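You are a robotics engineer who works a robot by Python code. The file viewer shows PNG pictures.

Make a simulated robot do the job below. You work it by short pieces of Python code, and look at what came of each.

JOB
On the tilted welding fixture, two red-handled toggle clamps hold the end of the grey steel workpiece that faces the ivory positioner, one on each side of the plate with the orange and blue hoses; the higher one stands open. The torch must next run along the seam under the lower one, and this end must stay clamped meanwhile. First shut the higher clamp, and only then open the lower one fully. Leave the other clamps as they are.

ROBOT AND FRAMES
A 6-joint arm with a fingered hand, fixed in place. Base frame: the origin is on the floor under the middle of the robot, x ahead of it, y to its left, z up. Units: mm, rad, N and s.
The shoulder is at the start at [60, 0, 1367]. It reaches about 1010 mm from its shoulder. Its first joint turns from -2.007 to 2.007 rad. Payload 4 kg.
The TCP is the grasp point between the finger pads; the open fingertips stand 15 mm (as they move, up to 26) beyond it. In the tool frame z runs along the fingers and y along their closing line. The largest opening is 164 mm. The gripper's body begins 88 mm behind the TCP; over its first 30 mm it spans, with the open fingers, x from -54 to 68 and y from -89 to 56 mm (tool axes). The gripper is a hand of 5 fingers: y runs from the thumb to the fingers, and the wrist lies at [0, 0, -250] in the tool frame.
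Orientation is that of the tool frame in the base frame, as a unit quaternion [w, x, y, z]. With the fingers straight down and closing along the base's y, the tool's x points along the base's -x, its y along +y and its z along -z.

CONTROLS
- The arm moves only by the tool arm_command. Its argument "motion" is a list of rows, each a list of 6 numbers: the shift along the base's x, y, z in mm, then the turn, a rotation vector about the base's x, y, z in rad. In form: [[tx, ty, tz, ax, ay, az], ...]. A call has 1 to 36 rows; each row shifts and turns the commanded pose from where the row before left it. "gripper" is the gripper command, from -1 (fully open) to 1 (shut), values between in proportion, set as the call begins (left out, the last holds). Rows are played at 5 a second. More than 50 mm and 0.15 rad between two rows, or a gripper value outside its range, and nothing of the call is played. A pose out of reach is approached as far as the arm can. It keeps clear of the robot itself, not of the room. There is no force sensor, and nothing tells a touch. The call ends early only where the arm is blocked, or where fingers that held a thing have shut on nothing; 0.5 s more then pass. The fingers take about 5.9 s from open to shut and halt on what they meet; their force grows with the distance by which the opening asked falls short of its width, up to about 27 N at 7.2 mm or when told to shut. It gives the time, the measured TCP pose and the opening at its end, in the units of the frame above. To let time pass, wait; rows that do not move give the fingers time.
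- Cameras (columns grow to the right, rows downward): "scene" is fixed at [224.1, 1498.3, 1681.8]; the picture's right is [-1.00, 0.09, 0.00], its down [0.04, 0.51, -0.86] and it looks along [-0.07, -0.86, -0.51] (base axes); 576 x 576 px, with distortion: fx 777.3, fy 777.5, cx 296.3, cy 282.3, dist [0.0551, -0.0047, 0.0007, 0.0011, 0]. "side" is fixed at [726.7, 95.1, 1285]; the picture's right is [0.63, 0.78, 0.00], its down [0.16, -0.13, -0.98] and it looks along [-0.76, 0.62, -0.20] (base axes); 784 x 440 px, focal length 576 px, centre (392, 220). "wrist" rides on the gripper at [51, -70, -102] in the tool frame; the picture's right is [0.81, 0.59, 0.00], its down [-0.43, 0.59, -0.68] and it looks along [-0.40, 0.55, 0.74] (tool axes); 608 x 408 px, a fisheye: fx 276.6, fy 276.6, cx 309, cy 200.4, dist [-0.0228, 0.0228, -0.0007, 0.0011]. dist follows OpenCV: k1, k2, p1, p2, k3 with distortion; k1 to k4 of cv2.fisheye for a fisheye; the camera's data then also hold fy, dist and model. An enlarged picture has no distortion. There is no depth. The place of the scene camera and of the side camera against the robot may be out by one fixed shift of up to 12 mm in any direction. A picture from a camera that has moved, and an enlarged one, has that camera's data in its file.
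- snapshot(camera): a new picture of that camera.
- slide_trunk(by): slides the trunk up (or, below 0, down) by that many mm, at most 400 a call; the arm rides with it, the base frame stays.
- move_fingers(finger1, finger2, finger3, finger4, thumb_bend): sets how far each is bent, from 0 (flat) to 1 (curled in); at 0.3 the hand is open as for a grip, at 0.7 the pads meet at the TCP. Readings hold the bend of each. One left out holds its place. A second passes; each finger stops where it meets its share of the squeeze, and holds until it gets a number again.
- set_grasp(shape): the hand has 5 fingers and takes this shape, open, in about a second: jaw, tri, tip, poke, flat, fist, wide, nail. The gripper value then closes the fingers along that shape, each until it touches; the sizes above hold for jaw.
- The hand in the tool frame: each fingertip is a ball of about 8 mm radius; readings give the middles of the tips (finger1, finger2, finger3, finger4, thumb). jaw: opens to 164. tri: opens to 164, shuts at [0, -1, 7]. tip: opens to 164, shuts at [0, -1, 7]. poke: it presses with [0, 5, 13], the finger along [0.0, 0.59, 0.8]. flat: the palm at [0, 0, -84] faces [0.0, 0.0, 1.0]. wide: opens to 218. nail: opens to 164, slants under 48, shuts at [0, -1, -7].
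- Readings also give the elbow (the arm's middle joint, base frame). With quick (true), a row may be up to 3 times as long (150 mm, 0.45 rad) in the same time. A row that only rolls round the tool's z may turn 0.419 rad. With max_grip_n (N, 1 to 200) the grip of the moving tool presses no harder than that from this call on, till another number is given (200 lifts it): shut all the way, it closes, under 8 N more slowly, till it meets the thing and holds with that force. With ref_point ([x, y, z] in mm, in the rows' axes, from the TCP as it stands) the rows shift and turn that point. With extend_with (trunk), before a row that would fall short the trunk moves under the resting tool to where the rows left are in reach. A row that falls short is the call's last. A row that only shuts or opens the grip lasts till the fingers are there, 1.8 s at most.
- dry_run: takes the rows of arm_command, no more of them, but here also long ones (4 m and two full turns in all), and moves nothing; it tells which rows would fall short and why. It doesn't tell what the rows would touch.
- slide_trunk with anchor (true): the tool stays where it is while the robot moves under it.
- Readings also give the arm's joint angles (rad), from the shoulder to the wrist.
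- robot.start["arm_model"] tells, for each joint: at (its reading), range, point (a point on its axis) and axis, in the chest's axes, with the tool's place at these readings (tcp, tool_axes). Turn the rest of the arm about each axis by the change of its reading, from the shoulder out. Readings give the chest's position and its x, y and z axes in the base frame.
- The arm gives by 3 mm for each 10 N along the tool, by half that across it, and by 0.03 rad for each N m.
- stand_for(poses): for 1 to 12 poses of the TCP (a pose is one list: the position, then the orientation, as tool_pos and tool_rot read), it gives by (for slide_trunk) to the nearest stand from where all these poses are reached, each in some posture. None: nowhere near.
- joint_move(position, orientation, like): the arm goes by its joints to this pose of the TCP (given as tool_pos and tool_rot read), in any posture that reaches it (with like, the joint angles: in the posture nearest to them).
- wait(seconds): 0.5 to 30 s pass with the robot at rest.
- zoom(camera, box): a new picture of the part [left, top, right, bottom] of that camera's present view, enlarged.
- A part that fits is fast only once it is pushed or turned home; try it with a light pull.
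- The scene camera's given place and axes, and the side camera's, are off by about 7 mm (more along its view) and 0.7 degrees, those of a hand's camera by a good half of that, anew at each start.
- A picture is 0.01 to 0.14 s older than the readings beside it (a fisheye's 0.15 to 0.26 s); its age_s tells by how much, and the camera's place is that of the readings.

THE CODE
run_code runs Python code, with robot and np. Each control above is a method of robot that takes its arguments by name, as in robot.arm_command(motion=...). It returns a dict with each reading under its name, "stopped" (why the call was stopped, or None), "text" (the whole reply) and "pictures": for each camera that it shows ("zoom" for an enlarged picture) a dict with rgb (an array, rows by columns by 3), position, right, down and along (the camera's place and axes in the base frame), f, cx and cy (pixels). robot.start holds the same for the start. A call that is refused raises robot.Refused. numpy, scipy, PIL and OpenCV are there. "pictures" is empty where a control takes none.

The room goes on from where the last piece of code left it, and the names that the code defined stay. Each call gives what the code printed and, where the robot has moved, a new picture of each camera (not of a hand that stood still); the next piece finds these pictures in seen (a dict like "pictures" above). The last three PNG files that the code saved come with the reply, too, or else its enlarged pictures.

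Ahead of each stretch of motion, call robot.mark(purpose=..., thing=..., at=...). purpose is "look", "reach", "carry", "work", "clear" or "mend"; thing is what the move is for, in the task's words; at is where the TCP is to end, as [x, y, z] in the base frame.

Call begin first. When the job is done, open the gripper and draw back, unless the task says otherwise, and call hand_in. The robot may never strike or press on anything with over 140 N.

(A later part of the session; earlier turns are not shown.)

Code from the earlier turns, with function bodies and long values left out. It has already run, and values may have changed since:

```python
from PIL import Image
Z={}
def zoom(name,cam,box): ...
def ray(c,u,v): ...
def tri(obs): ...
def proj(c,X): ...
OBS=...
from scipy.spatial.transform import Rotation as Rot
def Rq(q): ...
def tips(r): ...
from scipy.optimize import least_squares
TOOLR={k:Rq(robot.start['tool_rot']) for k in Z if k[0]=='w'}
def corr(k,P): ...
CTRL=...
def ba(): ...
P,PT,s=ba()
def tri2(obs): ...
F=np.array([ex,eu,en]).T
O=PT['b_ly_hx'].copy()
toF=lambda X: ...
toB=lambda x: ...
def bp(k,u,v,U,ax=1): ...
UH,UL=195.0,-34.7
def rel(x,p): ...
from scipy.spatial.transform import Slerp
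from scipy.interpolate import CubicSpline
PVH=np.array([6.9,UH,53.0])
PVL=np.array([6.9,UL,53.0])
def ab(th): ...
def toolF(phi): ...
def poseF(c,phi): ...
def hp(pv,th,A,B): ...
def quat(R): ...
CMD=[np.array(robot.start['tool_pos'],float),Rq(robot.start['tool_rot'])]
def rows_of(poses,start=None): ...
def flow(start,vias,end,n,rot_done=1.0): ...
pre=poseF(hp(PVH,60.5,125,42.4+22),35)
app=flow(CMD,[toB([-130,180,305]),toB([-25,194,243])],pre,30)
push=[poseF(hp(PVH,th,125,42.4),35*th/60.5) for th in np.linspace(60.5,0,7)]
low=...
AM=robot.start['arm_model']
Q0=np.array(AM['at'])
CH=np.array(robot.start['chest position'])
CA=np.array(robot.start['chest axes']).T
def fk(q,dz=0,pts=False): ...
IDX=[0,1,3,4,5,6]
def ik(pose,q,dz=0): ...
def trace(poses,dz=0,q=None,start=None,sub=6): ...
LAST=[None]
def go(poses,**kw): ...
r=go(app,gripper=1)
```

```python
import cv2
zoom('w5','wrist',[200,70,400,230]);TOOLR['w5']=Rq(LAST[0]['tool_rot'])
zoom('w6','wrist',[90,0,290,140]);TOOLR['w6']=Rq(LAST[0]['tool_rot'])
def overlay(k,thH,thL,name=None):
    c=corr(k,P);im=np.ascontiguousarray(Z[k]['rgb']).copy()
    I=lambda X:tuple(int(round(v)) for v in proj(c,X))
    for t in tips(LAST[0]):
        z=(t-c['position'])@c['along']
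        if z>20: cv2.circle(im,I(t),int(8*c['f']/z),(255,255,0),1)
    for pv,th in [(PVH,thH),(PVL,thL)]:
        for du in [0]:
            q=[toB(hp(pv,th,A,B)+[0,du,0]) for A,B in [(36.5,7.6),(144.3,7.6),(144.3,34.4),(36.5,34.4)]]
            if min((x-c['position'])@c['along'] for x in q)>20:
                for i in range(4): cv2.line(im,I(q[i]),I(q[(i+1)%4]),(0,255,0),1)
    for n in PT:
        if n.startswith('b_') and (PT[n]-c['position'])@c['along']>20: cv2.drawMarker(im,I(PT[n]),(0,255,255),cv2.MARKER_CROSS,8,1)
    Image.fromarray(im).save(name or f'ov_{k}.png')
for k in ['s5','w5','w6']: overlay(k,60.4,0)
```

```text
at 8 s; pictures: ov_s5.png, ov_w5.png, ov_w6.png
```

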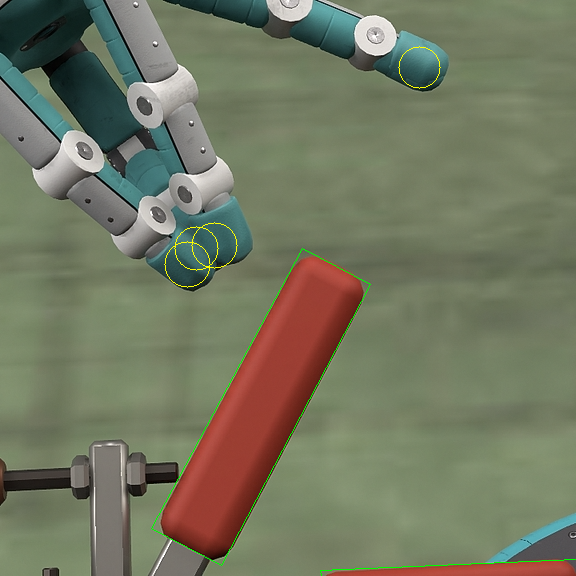

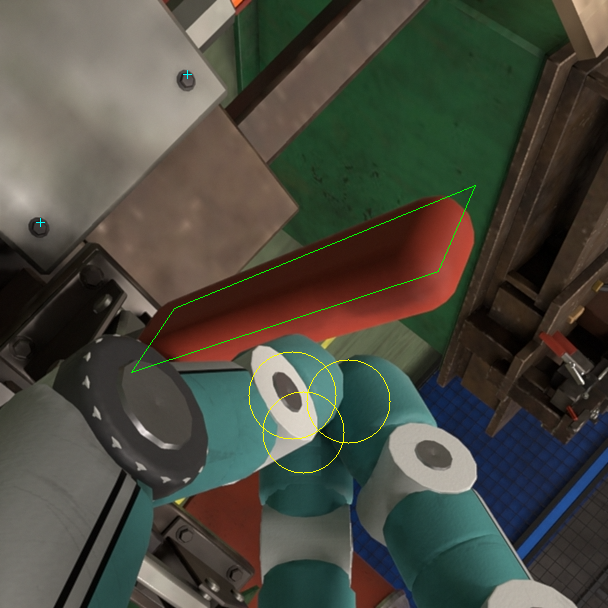

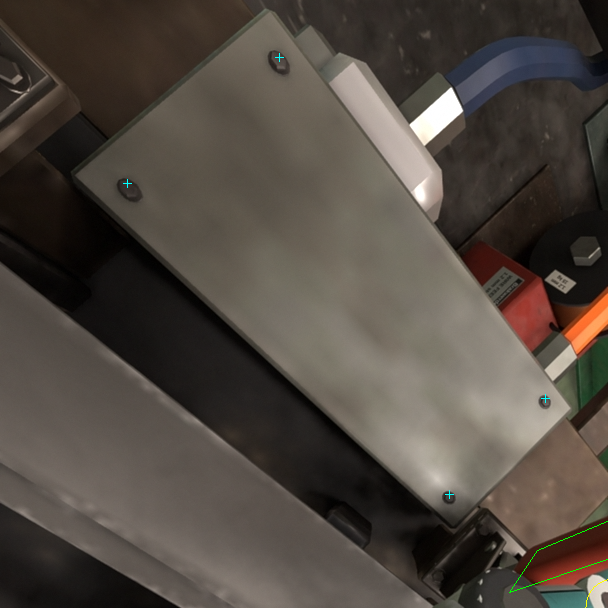

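```python
OBS['b_hy_lx'].append(('w5',186,79));OBS['b_hy_hx'].append(('w5',38,226))
OBS['b_ly_lx'].append(('w6',278,60));OBS['b_ly_hx'].append(('w6',128,187))
T1=tips(LAST[0]);CTRL+=[('s5',424,66,T1[0]),('s5',190,266,T1[2])]
Pold=P.copy()
P,PT,s=ba();print(P,s.cost)
for n in PT: print(n,toF(PT[n]),tri2(OBS[n])[1])
# silhouette fit of the two handles
def redmask(k):
    im=Z[k]['rgb'].astype(float);return (im[...,0]>1.7*im[...,1])&(im[...,0]>1.7*im[...,2])&(im[...,0]>30)
def boxpts(pv,th,T=18,r=6):
    out=[]
    dirs=np.random.RandomState(0).randn(150,3);dirs/=np.linalg.norm(dirs,axis=1)[:,None]
    for A in (36.5+r,144.3-r):
        for B in (7.6+r,34.4-r):
            for du in (-T/2+r,T/2-r): out.append(hp(pv,th,A,B)+[0,du,0]+r*dirs)
    return O+np.concatenate(out)@F.T
def overlay2(k,items):
    c=corr(k,P);im=np.ascontiguousarray(Z[k]['rgb']).copy()
    for pv,th in items:
        uv=proj(c,boxpts(pv,th)).T;h=cv2.convexHull(uv.astype(np.float32))
        cv2.polylines(im,[np.round(h).astype(np.int32)],True,(0,255,0),1)
    for t in tips(LAST[0]):
        z=(t-c['position'])@c['along']
        if z>20: cv2.circle(im,tuple(int(round(v)) for v in proj(c,t)),int(8*c['f']/z),(255,255,0),1)
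    Image.fromarray(im).save(f'o2_{k}.png')
overlay2('w5',[(PVH,60.4)]);overlay2('w3',[(PVL,0)]);overlay2('d4',[(PVL,0)])
```

```text
[ 8.556  2.206  7.583 -0.012 -0.002 -0.    -3.004 -0.928 -4.049 -0.004
  0.004  0.001 -0.07   2.904  2.281 -0.001 -0.001 -0.004  6.863  2.205
  3.942] 16.965706219595184
b_hy_lx [-80.91  160.884  -0.54 ] [0.6, 0.3, 0.1, 0.3]
b_hy_hx [  1.567 160.792  -0.328] [0.3, 0.4, 0.4, 0.2]
b_ly_lx [-81.213  -0.803  -0.425] [0.3, 0.2, 0.2, 0.1]
b_ly_hx [ 1.373 -0.75  -0.363] [0.2, 0.4, 0.4, 0.3]
H_tip [-42.855 194.555 190.748] [1.1, 2.8, 2.1]
L_tip [-138.578  -33.273   75.614] [2.9, 0.2, 3.0]
H_pad [ 74.968 194.526 121.129] [0.5, 1.1, 1.3]
L_pad [ 82.879 -35.265  30.225] [0.5, 0.5]
L_base [-28.243 -36.778  74.626] [1.3, 1.8, 1.5]
H_base [  7.252 195.281  96.027] [0.6, 0.6]
3_pad [ 73.009 224.938  30.403] [1.7, 0.8, 1.7]
L_pivB [  8.567 -25.752  52.839] [0.1, 0.1]
H_boltA [ 39.435 211.06   32.857] [0.2, 0.2]
at 8 s; pictures: o2_w5.png, o2_w3.png, o2_d4.png
```

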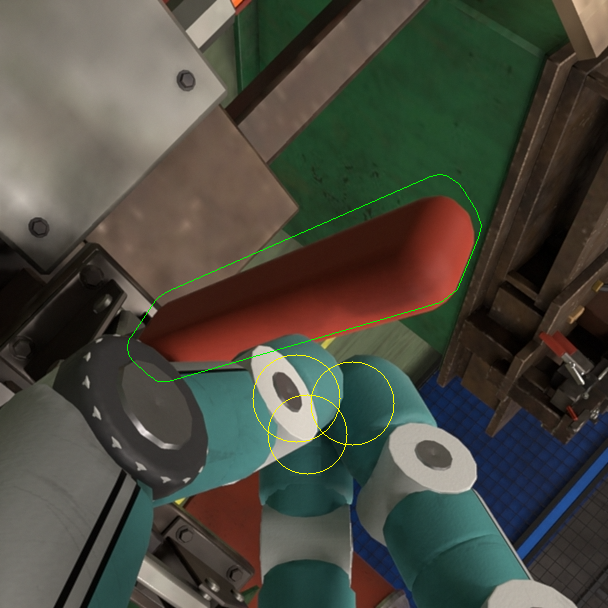

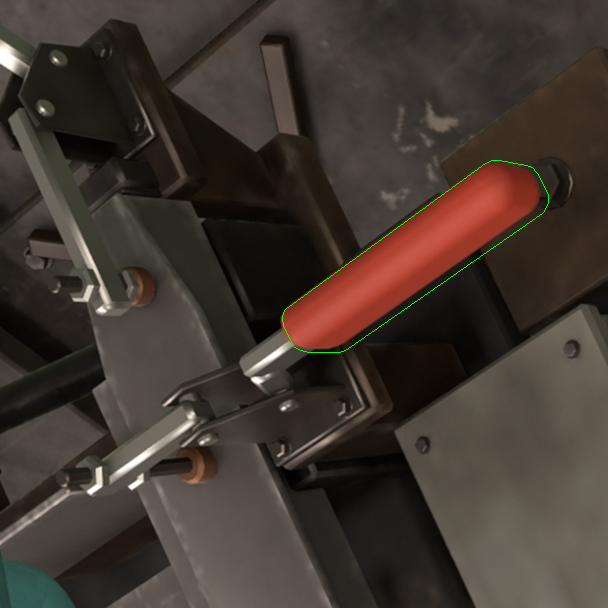

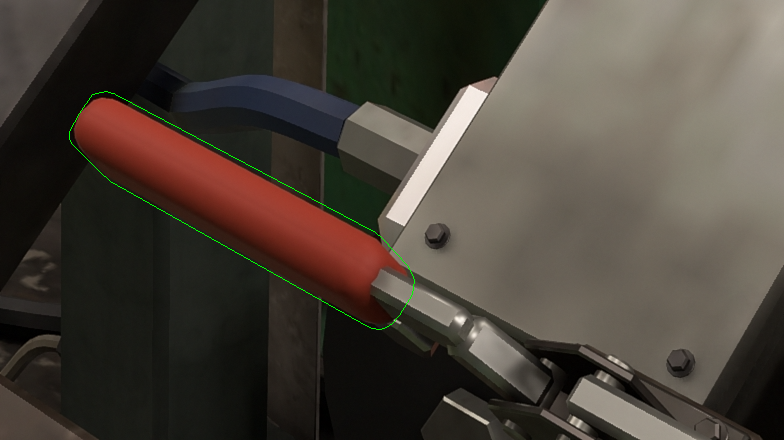

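```python
PVH=np.array([8.4,195.3,53.0]);PVL=np.array([8.3,-35.6,52.8])
du=np.array([0,0.5,0])
push=[poseF(hp(PVH,60.4,125,42.4+b)+du,35) for b in (18,13,7,1)]
ths=[58,55,52,48.5,45,41.5,38,34.5,31,27.5,24,20.5,17.5,14.5,12,9.5,7.2,5.2,3.4,1.8,0.5,-0.5,-1.0]
push+=[poseF(hp(PVH,th,125,42.4)+du,5+30*max(th,0)/60.4) for th in ths]
d=robot.dry_run(motion=rows_of(push));print(d['text'])
if d['text'].startswith('every row'):
    robot.mark(purpose='work',thing='shut the higher toggle clamp by its red handle',at=push[-1][0].tolist())
    r=go(push)
    zoom('s6','scene',[100,340,320,560]);zoom('d6','side',[480,210,700,334])
    overlay2('s6',[(PVH,0),(PVL,0)]);overlay2('d6',[(PVH,0)])
```

```text
every row is in reach
fingertips at the last pose, as now bent (base frame): [[91.0, 717.0, 1059.0], [187.0, 758.0, 1068.0], [198.0, 760.0, 1068.0], [296.0, 727.0, 1047.0], [193.0, 748.0, 1064.0]]
stopped None t 13.9 width 0.1 q [-1.316, 0.935, 0.0, 1.492, 1.468, 0.241, -1.663]
err F [0.611 0.38  4.407] rot [ 0.002 -0.002  0.002]
tips tool [[100.6, -33.1, -1.6], [5.5, 3.9, 10.2], [-7.2, 4.0, 8.9], [-100.9, -33.6, -2.1], [0.6, -6.8, 5.2]] chest [-0.2, 3.9, 1367.0]
tips F [[-216.1, 163.9, 114.7], [-122.5, 201.1, 94.9], [-109.7, 201.2, 95.1], [-15.3, 163.8, 98.0], [-117.1, 190.4, 99.5]]
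at 14 s; pictures: scene, wrist, side, o2_s6.png, o2_d6.png
```

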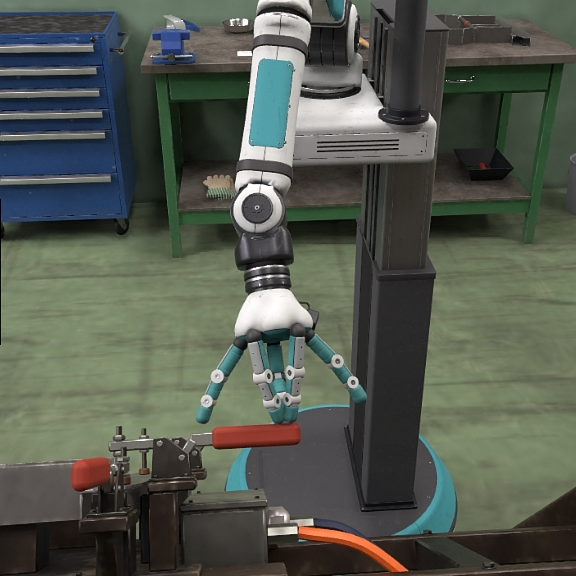

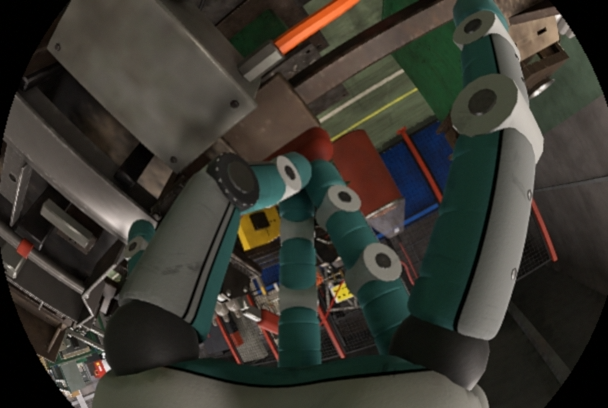

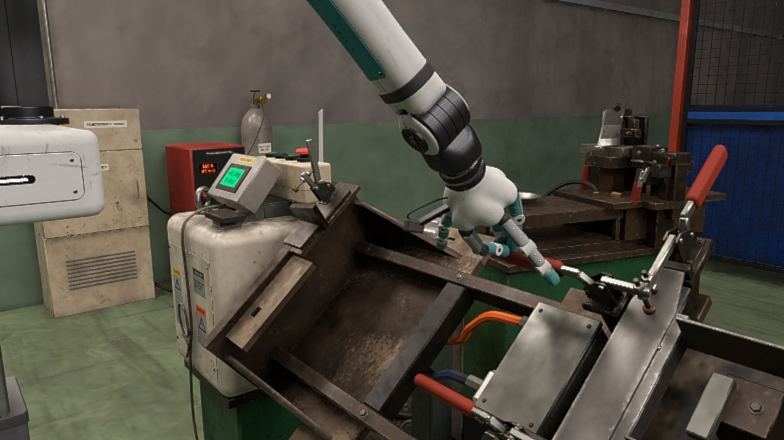

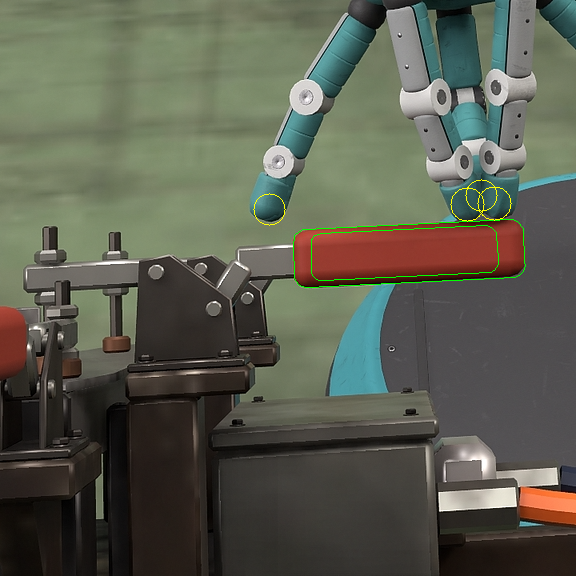

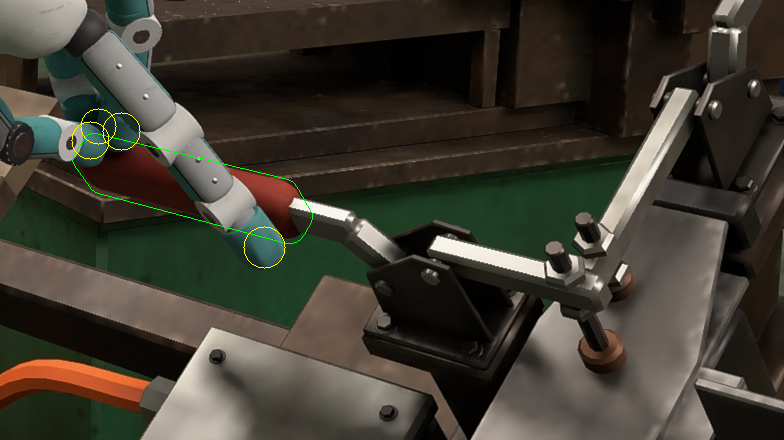

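```python
def handle_angle(k,U,box=None):
    m=redmask(k)
    if box:
        mm=np.zeros_like(m);mm[box[1]:box[3],box[0]:box[2]]=1;m&=mm
    n,lab,st,_=cv2.connectedComponentsWithStats(m.astype(np.uint8));i=1+np.argmax(st[1:,4])
    v,u=np.nonzero(lab==i);c=corr(k,P)
    d=(c['along'][None]+np.outer((u-c['cx'])/c['f'],c['right'])+np.outer((v-c['cy'])/c['f'],c['down']))@F
    p=toF(c['position']);X=p+d*((U-p[1])/d[:,1])[:,None];X=X[:,[0,2]];mu=X.mean(0)
    w,V=np.linalg.eigh(np.cov(X.T));a=V[:,1]*(-np.sign(V[0,1]))
    r=mu-[8.4,53]
    return mu,np.degrees(np.arctan2(a[1],-a[0])),np.degrees(np.arctan2(r[1],-r[0]))
zoom('s7','scene',[170,370,310,510])
print('H now',handle_angle('s7',195.3));print('L shut',handle_angle('s4',-35.6,[165,170,576,320]));print('H open',handle_angle('s3',195.3))
qn=np.array(LAST[0]['joint angles'])
lift=poseF(hp(PVH,0,125,42.4+35),0)
q1=trace([lift],q=qn)
preL=poseF(hp(PVL,0,118,18)+55*ab(-20)[1],-20)
qg=np.array([-1.47,1.0,0,2.0,0.49,-0.68,-0.46]);q2,e=ik(preL,qg);print(q2,e)
for t in np.linspace(0,1,11):
    p,R=fk(q1+(q2-q1)*t);print(round(t,1),toF(p).round(),(R[:,2]@F).round(2),(R[:,0]@F).round(2))
trace([poseF(hp(PVL,th,118,18),th-20) for th in np.linspace(0,63,8)]+[poseF(hp(PVL,61,135,80),41)],q=q2,start=preL)
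```

```text
H now (array([-81.732,  74.115]), np.float64(0.37470235187581513), np.float64(13.184905784277227))
L shut (array([-82.093,  73.694]), np.float64(0.4843467865859861), np.float64(12.880678549835043))
H open (array([-18.255, 141.313]), np.float64(60.39228622951571), np.float64(73.2049229187852))
[ 192.  726. 1099.] [-1.34  0.84  1.61  1.65  0.14 -1.82] 0.0
[-1.497  1.032  0.     2.     0.503 -0.689 -0.46 ] 3.7102309182021746e-13
0.0 [-117.  196.  137.] [-0. -0. -1.] [-1.  0. -0.]
0.1 [-113.  153.  130.] [ 0.06 -0.08 -0.99] [-1.    0.01 -0.06]
0.2 [-109.  114.  125.] [ 0.12 -0.15 -0.98] [-0.99  0.02 -0.13]
0.3 [-104.   80.  124.] [ 0.19 -0.19 -0.96] [-0.98  0.01 -0.19]
0.4 [-99.  52. 124.] [ 0.25 -0.21 -0.95] [-0.97 -0.   -0.25]
0.5 [-96.  29. 124.] [ 0.3  -0.21 -0.93] [-0.95 -0.01 -0.3 ]
0.6 [-96.  10. 125.] [ 0.34 -0.19 -0.92] [-0.94 -0.02 -0.34]
0.7 [-98.  -4. 126.] [ 0.37 -0.15 -0.92] [-0.93 -0.03 -0.37]
0.8 [-105.  -16.  127.] [ 0.38 -0.11 -0.92] [-0.92 -0.03 -0.38]
0.9 [-116.  -26.  128.] [ 0.37 -0.05 -0.93] [-0.93 -0.02 -0.37]
1.0 [-131.  -35.  129.] [ 0.34 -0.   -0.94] [-0.94  0.   -0.34]
[198. 592. 902.] [-1.46  1.16  1.82  0.49 -0.64 -0.49] 0.0
[203. 579. 916.] [-1.35  1.09  1.9   0.11 -0.59 -0.25] 0.0
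[211. 568. 929.] [-1.24  1.05  1.94 -0.32 -0.56  0.02] 0.0
[221. 557. 942.] [-1.12  1.02  1.93 -0.78 -0.57  0.33] 0.0
[234. 548. 952.] [-1.02  1.03  1.87 -1.21 -0.64  0.63] 0.0
[249. 540. 961.] [-0.93  1.06  1.77 -1.56 -0.76  0.88] 0.0
[266. 534. 969.] [-0.86  1.12  1.63 -1.81 -0.92  1.06] 0.0
[284. 529. 974.] [-0.81  1.22  1.44 -1.99 -1.12  1.2 ] 0.0
[ 325.  500. 1007.] [-0.72  1.13  1.5  -2.05 -1.13  1.2 ] 0.0
at 14 s; pictures: 030_zoom.png
```

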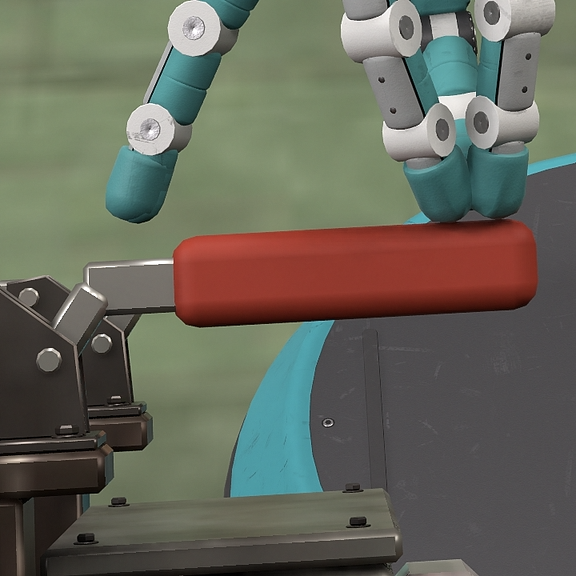

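```python
TL=-14
lift=poseF(hp(PVH,0,125,42.4+36)+[0,-4,0],3)
robot.mark(purpose='clear',thing='red handle of the higher toggle clamp',at=lift[0].tolist())
r=go(flow(CMD,[],lift,6),gripper=0.46)
zoom('s8','scene',[170,370,310,510]);hm=handle_angle('s8',195.3);print('H free',hm)
preL=poseF(hp(PVL,0,118,14)+56*ab(TL)[1],TL)
q2,e=ik(preL,qg);q1=np.array(r['joint angles'])
path=[toF(fk(q1+(q2-q1)*t)[0]).round() for t in np.linspace(0,1,11)];print(np.array(path),q2)
if abs(hm[2]-13)<1.5 and min(p[2] for p in path)>112:
    robot.mark(purpose='reach',thing='red handle of the lower toggle clamp',at=preL[0].tolist())
    r=robot.joint_move(position=preL[0].tolist(),orientation=[float(v) for v in quat(preL[1])],like=q2.tolist());LAST[0]=r
    CMD[0],CMD[1]=preL[0].copy(),preL[1].copy()
    print(r['text']);print('err',(np.array(r['tool_pos'])-CMD[0])@F,toF(tips(r)))
    zoom('w7','wrist',[170,70,420,270]);TOOLR['w7']=Rq(r['tool_rot']);zoom('d7','side',[350,300,600,440])
    overlay2('w7',[(PVL,0)]);overlay2('d7',[(PVL,0)])
```

```text
stopped None t 16.0 width 45.1 q [-1.316, 0.826, 0.0, 1.634, 1.646, 0.213, -1.843]
err F [ 0.243 -1.249  1.359] rot [0.003 0.002 0.001]
tips tool [[112.9, -36.9, -10.5], [17.4, 24.9, 6.6], [-18.4, 24.0, 6.0], [-113.3, -37.1, -10.7], [0.5, -29.7, 5.5]] chest [-0.7, 5.0, 1366.9]
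tips F [[-228.1, 154.0, 156.3], [-133.7, 216.0, 134.2], [-98.0, 215.1, 132.8], [-2.3, 154.0, 144.1], [-116.8, 161.4, 134.2]]
H free (array([-81.795,  74.149]), np.float64(0.41980476931743677), np.float64(13.196214772949341))
[[-117.  191.  145.]
 [-110.  145.  137.]
 [-102.  104.  133.]
 [ -94.   70.  131.]
 [ -87.   42.  131.]
 [ -82.   20.  131.]
 [ -80.    4.  131.]
 [ -83.   -9.  130.]
 [ -91.  -19.  129.]
 [-105.  -27.  128.]
 [-125.  -35.  128.]] [-1.419  1.017  0.     2.012  0.261 -0.643 -0.326]
t: 19.3
tool_pos: [185.4, 559.4, 939.7]
tool_rot: [0.121, 0.047, 0.93, 0.343]
width: 44.5
shape: tri
bend: [0.0, 0.59, 0.59, 0.0, 0.59]
fingertips: [[112.9, -36.9, -10.5], [17.4, 24.9, 6.6], [-18.4, 24.0, 6.0], [-113.2, -36.0, -11.2], [0.5, -29.7, 5.5]]
joint angles: [-1.419, 1.007, 0.0, 2.023, 0.267, -0.642, -0.328]
elbow: [109.3, 316.0, 1524.7]
trunk travel left (down, up): [-895.0, 95.0]
chest position: [-1.0, 4.7, 1366.9]
chest axes: [[1.0, 0.0, 0.0], [0.0, 1.0, -0.003], [0.0, 0.003, 1.0]]
err [ 1.234  0.433 -0.908] [[-235.887  -70.704  109.731]
 [-138.832   -9.292  116.122]
 [-104.286  -10.269  125.524]
 [ -16.913  -70.318  166.058]
 [-122.975  -63.918  121.829]]
at 19 s; pictures: scene, wrist, side, o2_w7.png, o2_d7.png
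```

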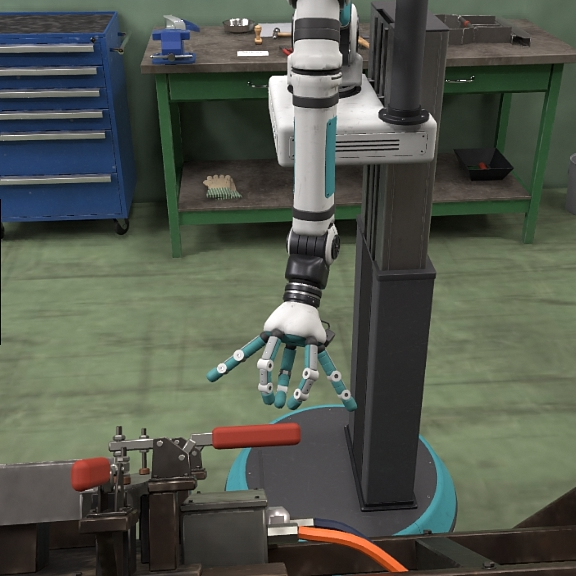

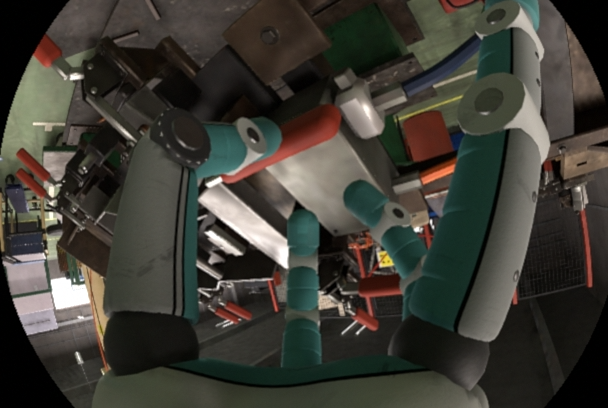

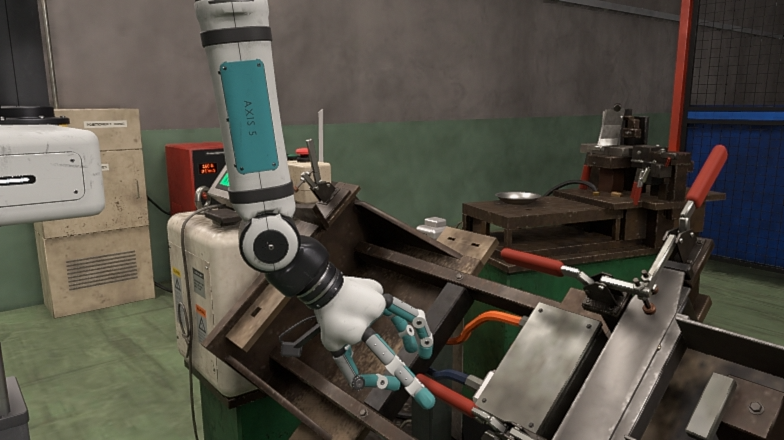

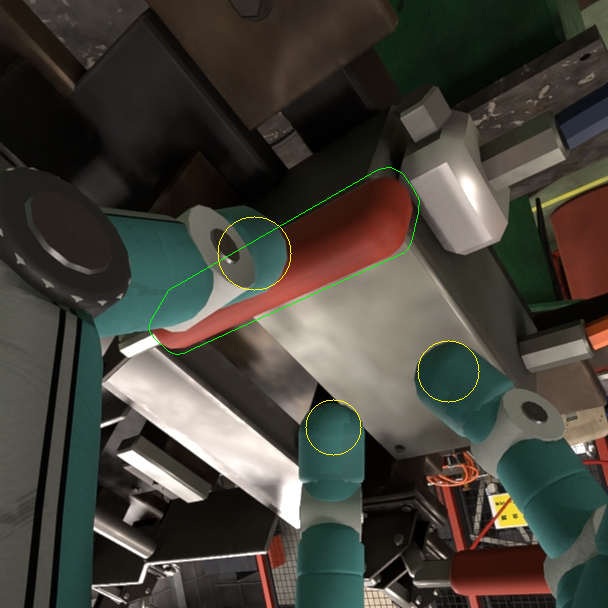

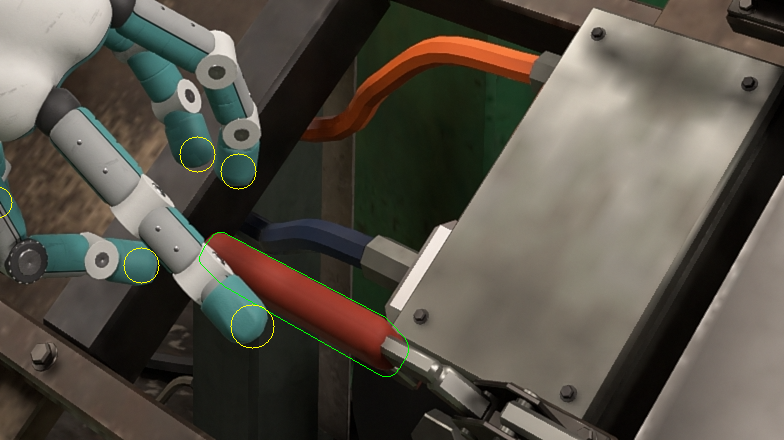

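```python
gL=poseF(hp(PVL,0,118,15),TL)
robot.mark(purpose='reach',thing='red handle of the lower toggle clamp',at=gL[0].tolist())
r=go(flow(CMD,[],gL,7))
if r['stopped'] is None:
    r=go([gL],gripper=1)
zoom('w8','wrist',[170,70,420,270]);TOOLR['w8']=Rq(r['tool_rot']);zoom('d8','side',[350,300,600,440])
overlay2('w8',[(PVL,0)]);overlay2('d8',[(PVL,0)])
```

```text
stopped None t 21.4 width 44.5 q [-1.4, 1.145, 0.0, 1.841, 0.257, -0.604, -0.34]
err F [ 0.771 -0.176 -0.222] rot [ 0.001 -0.003 -0.002]
tips tool [[112.9, -36.9, -10.5], [17.4, 24.9, 6.6], [-18.4, 24.0, 6.0], [-113.2, -36.0, -11.2], [0.5, -29.7, 5.5]] chest [-0.9, 4.9, 1366.9]
tips F [[-222.7, -71.5, 56.8], [-125.8, -9.8, 63.7], [-91.3, -10.8, 73.1], [-3.7, -71.0, 113.0], [-109.8, -64.5, 68.9]]
stopped None t 23.4 width 16.4 q [-1.4, 1.145, 0.0, 1.84, 0.255, -0.607, -0.339]
err F [ 0.353  1.071 -1.832] rot [ 0.001 -0.003  0.   ]
tips tool [[103.6, -33.0, -1.8], [6.9, 12.4, 6.2], [-7.3, 12.1, 5.6], [-103.4, -32.6, -1.5], [0.5, -14.9, 6.3]] chest [0.4, 4.8, 1365.5]
tips F [[-211.9, -66.5, 49.1], [-116.2, -21.1, 65.1], [-102.6, -21.4, 69.1], [-11.1, -66.1, 99.5], [-110.0, -48.4, 66.5]]
at 23 s; pictures: scene, wrist, side, o2_w8.png, o2_d8.png
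```

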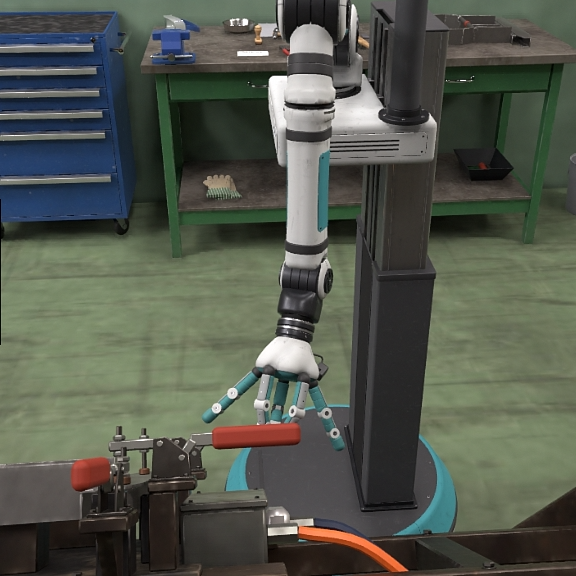

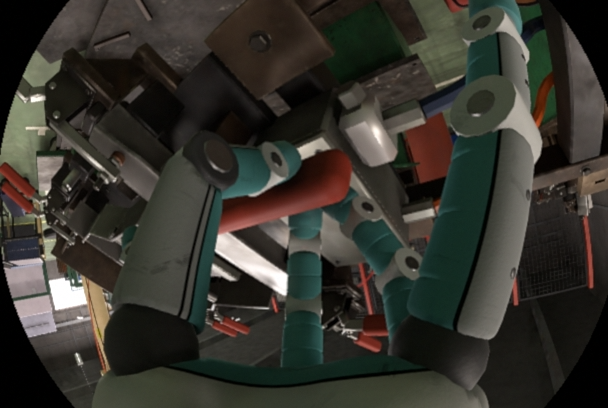

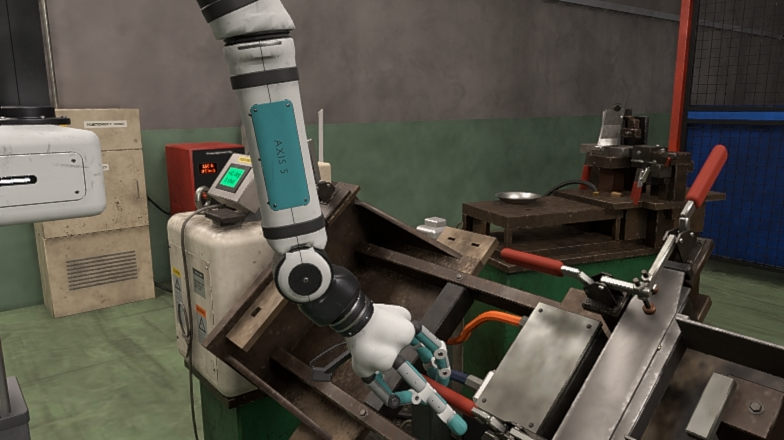

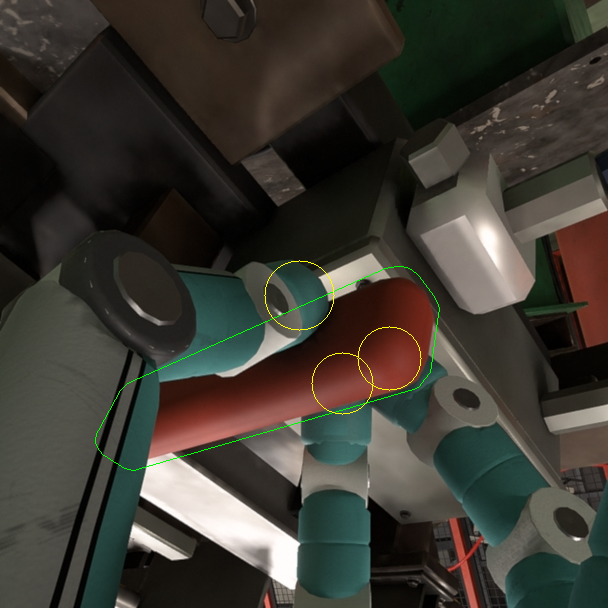

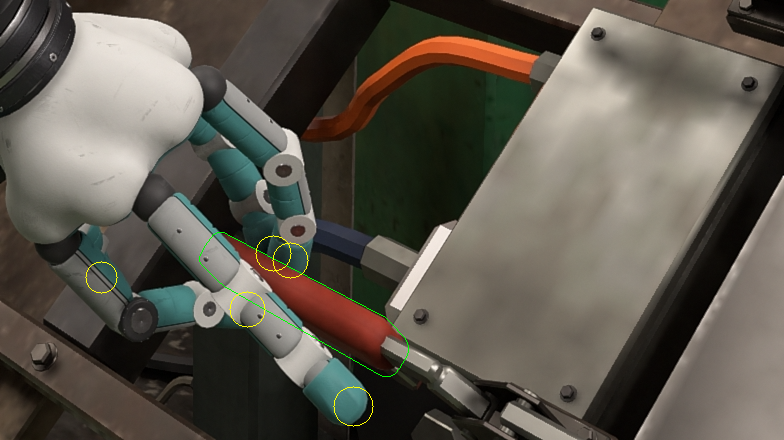

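```python
ths=[0.8,2,3.6,5.5,7.5,10,12.5,15.5,18.5,22,25.5,29,32.5,36,39.5,43,46.5,49.5,52.5,55,57,58.7,60,61]
opn=[poseF(hp(PVL,th,118,15),th+TL) for th in ths]
d=robot.dry_run(motion=rows_of(opn));print(d['text'])
if d['text'].startswith('every row'):
    robot.mark(purpose='work',thing='open the lower toggle clamp fully by its red handle',at=opn[-1][0].tolist())
    r=go(opn)
    zoom('s9','scene',[110,320,310,520]);zoom('d9','side',[380,270,680,440])
    overlay2('s9',[(PVH,0),(PVL,60.3)]);overlay2('d9',[(PVL,60.3)])
```

```text
every row is in reach
fingertips at the last pose, as now bent (base frame): [[209.0, 457.0, 1007.0], [270.0, 541.0, 979.0], [279.0, 547.0, 972.0], [351.0, 555.0, 894.0], [274.0, 523.0, 958.0]]
stopped None t 28.5 width 15.8 q [-0.808, 1.257, 0.0, 1.384, -2.014, -1.185, 1.218]
err F [-0.572  2.352 -1.785] rot [ 0.003 -0.002  0.002]
tips tool [[99.1, -31.8, 1.4], [7.0, 10.9, 5.9], [-8.1, 11.2, 6.5], [-97.4, -31.5, 1.9], [0.5, -14.9, 6.3]] chest [1.2, 5.1, 1366.1]
tips F [[-99.9, -64.4, 237.6], [-40.4, -21.4, 167.4], [-30.5, -21.0, 155.9], [34.0, -63.4, 93.8], [-36.2, -47.1, 162.3]]
at 28 s; pictures: scene, wrist, side, o2_s9.png, o2_d9.png
```

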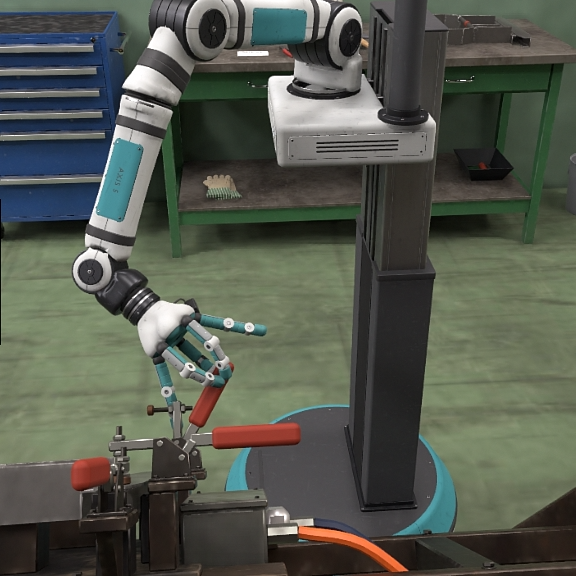

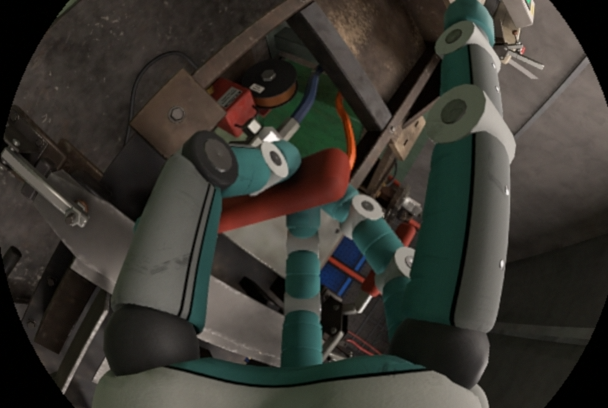

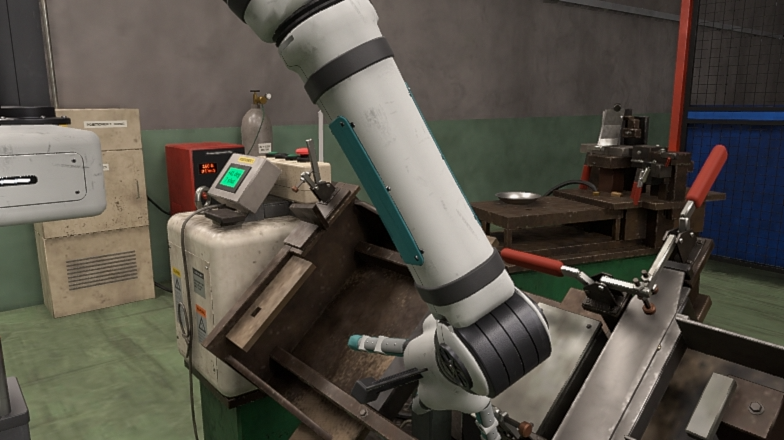

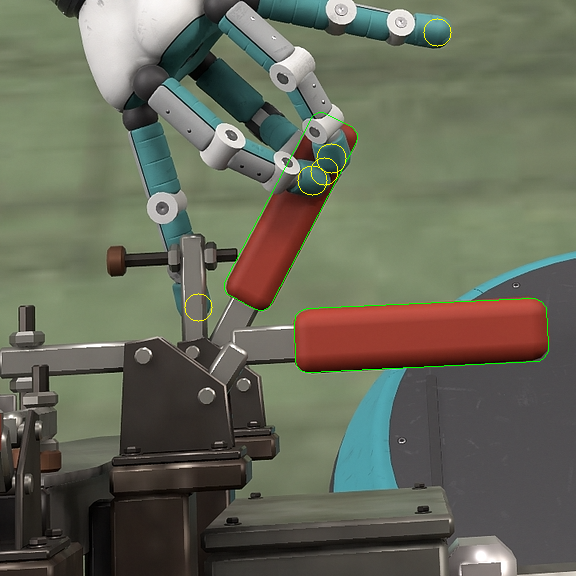

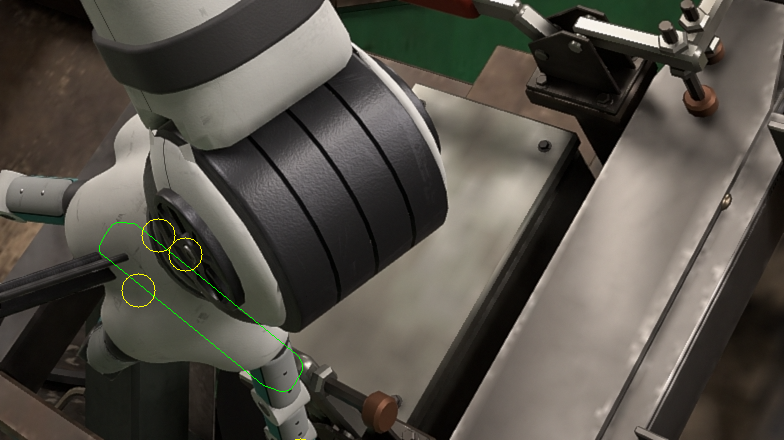

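```python
zoom('s10','scene',[135,352,245,462])
print('H open: pad',bp('s2',64,101,195.3),'bar top',bp('s2',235,42,195.3),'screw end',bp('s2',337,87,195.3))
print('L now: pad',bp('s9',116,261,-35.6),'bar top',bp('s9',193,236,-35.6),'screw end',bp('s9',237,255,-35.6))
overlay2('s10',[(PVL,60.3)]);overlay2('s3',[(PVH,60.3)])
```

```text
H open: pad [ 74.245 195.3   119.77 ] bar top [ 34.444 195.3   131.724] screw end [ 10.848 195.3   120.193]
L now: pad [ 74.035 -35.6   119.247] bar top [ 33.607 -35.6   130.482] screw end [ 10.728 -35.6   119.519]
at 28 s; pictures: o2_s10.png, o2_s3.png
```

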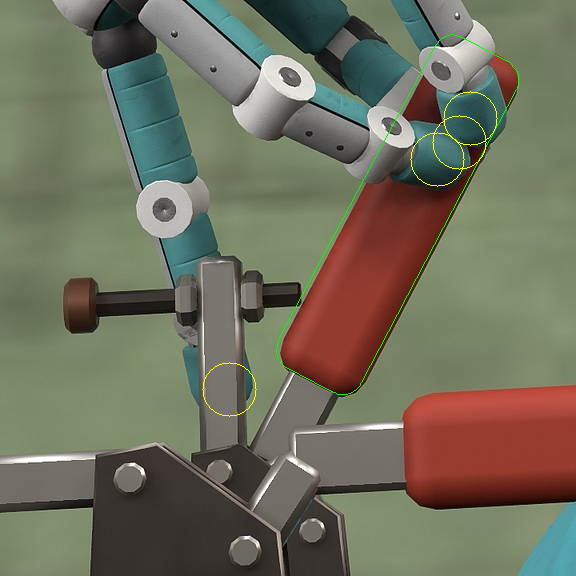

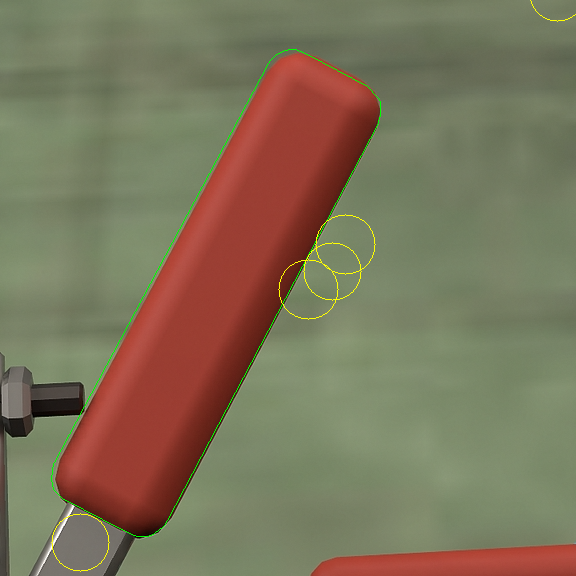

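```python
c0=hp(PVL,61,118,15)
end=poseF(c0+[25,0,185],25)
out=flow(CMD,[poseF(c0+[20,0,60],42)[0]],end,18)
d=robot.dry_run(motion=rows_of(out));print(d['text'])
if d['text'].startswith('every row'):
    robot.mark(purpose='clear',thing='red handle of the lower toggle clamp',at=end[0].tolist())
    r=go([(CMD[0].copy(),CMD[1].copy())],gripper=0.5)
    if r['width']>32: r=go(out,gripper=-1)
    zoom('s11','scene',[50,320,306,576]);zoom('d11','side',[380,120,784,440]);zoom('s12','scene',[135,352,245,462])
    print('L',handle_angle('s12',-35.6,[250,0,576,392]),'H',handle_angle('s11',195.3,[360,230,576,300]))
```

```text
every row is in reach
fingertips at the last pose, as now bent (base frame): [[209.0, 359.0, 1121.0], [290.0, 419.0, 1117.0], [304.0, 423.0, 1113.0], [388.0, 412.0, 1060.0], [296.0, 401.0, 1098.0]]
stopped None t 30.7 width 42.5 q [-0.806, 1.255, 0.0, 1.389, -2.016, -1.187, 1.216]
err F [ 0.549 -0.043  0.02 ] rot [ 0.001  0.001 -0.001]
tips tool [[113.4, -37.5, -11.5], [17.4, 23.1, 6.3], [-16.5, 23.4, 7.5], [-112.9, -36.9, -11.6], [0.2, -28.4, 5.9]] chest [2.3, 5.1, 1367.0]
tips F [[-99.0, -72.2, 258.9], [-46.6, -11.5, 176.5], [-24.3, -11.2, 150.9], [55.3, -71.5, 93.3], [-34.6, -63.0, 164.2]]
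stopped None t 34.6 width 163.9 q [-0.648, 0.583, 0.0, 2.142, -1.899, -0.873, 0.995]
err F [-0.495  0.089  0.911] rot [-0.001 -0.003 -0.001]
tips tool [[113.4, -37.5, -11.5], [53.0, 72.7, 6.4], [-52.4, 72.3, 7.4], [-111.0, -36.7, -9.7], [0.2, -90.8, 7.2]] chest [2.3, 2.3, 1366.8]
tips F [[-106.4, -71.9, 413.6], [-59.1, 38.2, 371.9], [36.2, 37.7, 326.7], [96.5, -71.3, 317.8], [-11.6, -125.3, 349.2]]
L (array([-18.66, 140.88]), np.float64(60.366176074538075), np.float64(72.88536586516923)) H (array([-81.916,  74.39 ]), np.float64(0.36175467585399573), np.float64(13.32420640489812))
at 35 s; pictures: scene, wrist, side, 051_zoom.png, 052_zoom.png, 053_zoom.png
```

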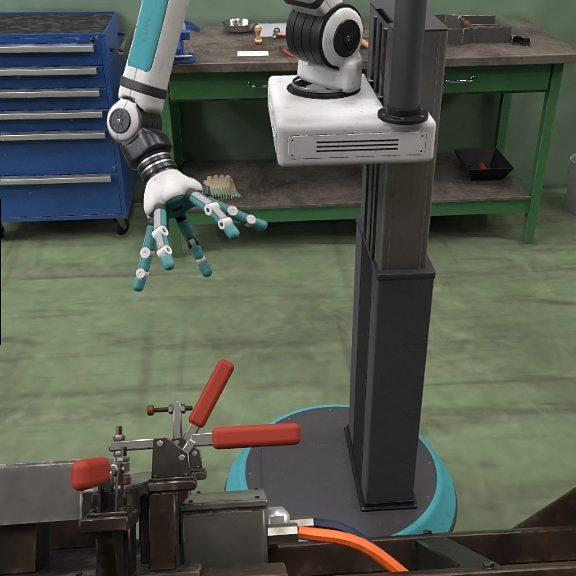

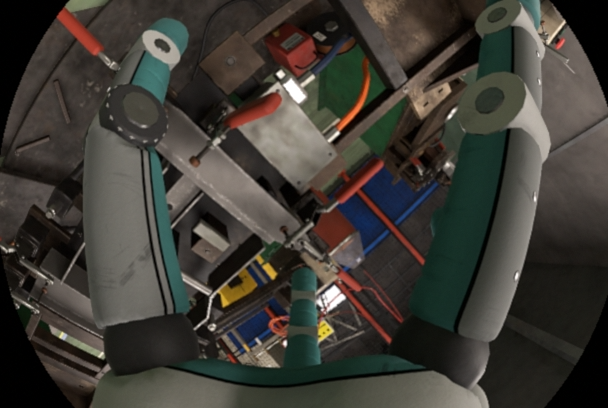

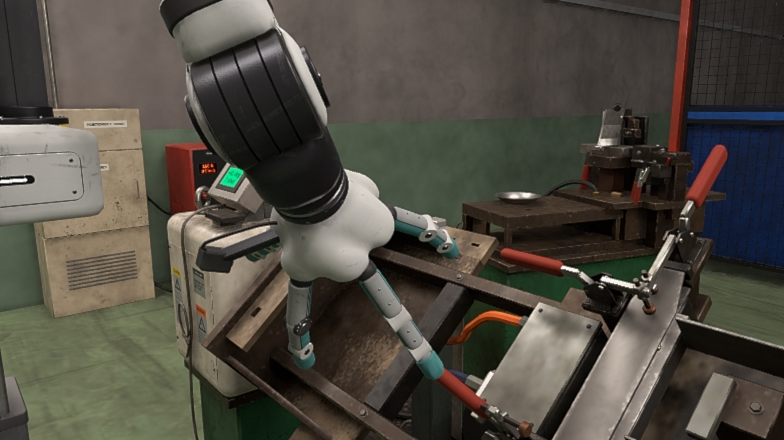

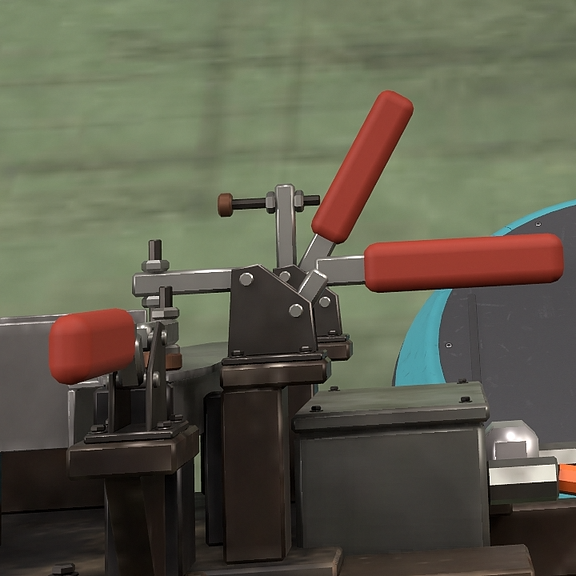

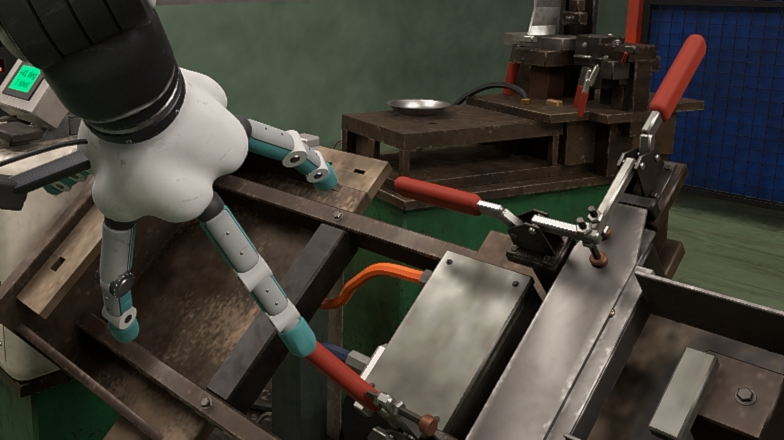

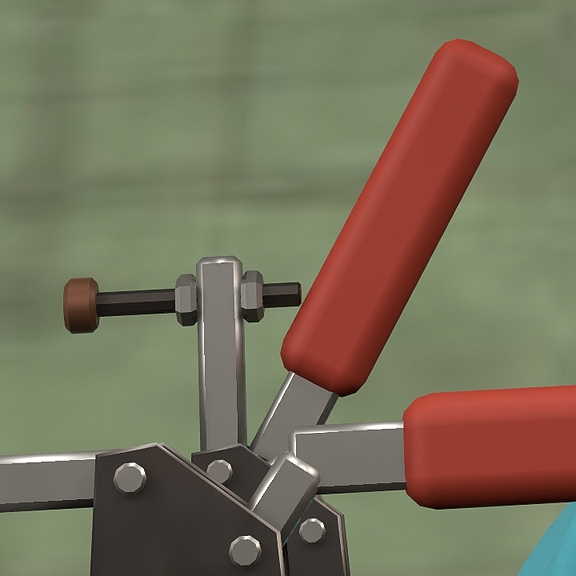

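Request:
hand_in()

```text
Handed in.
```

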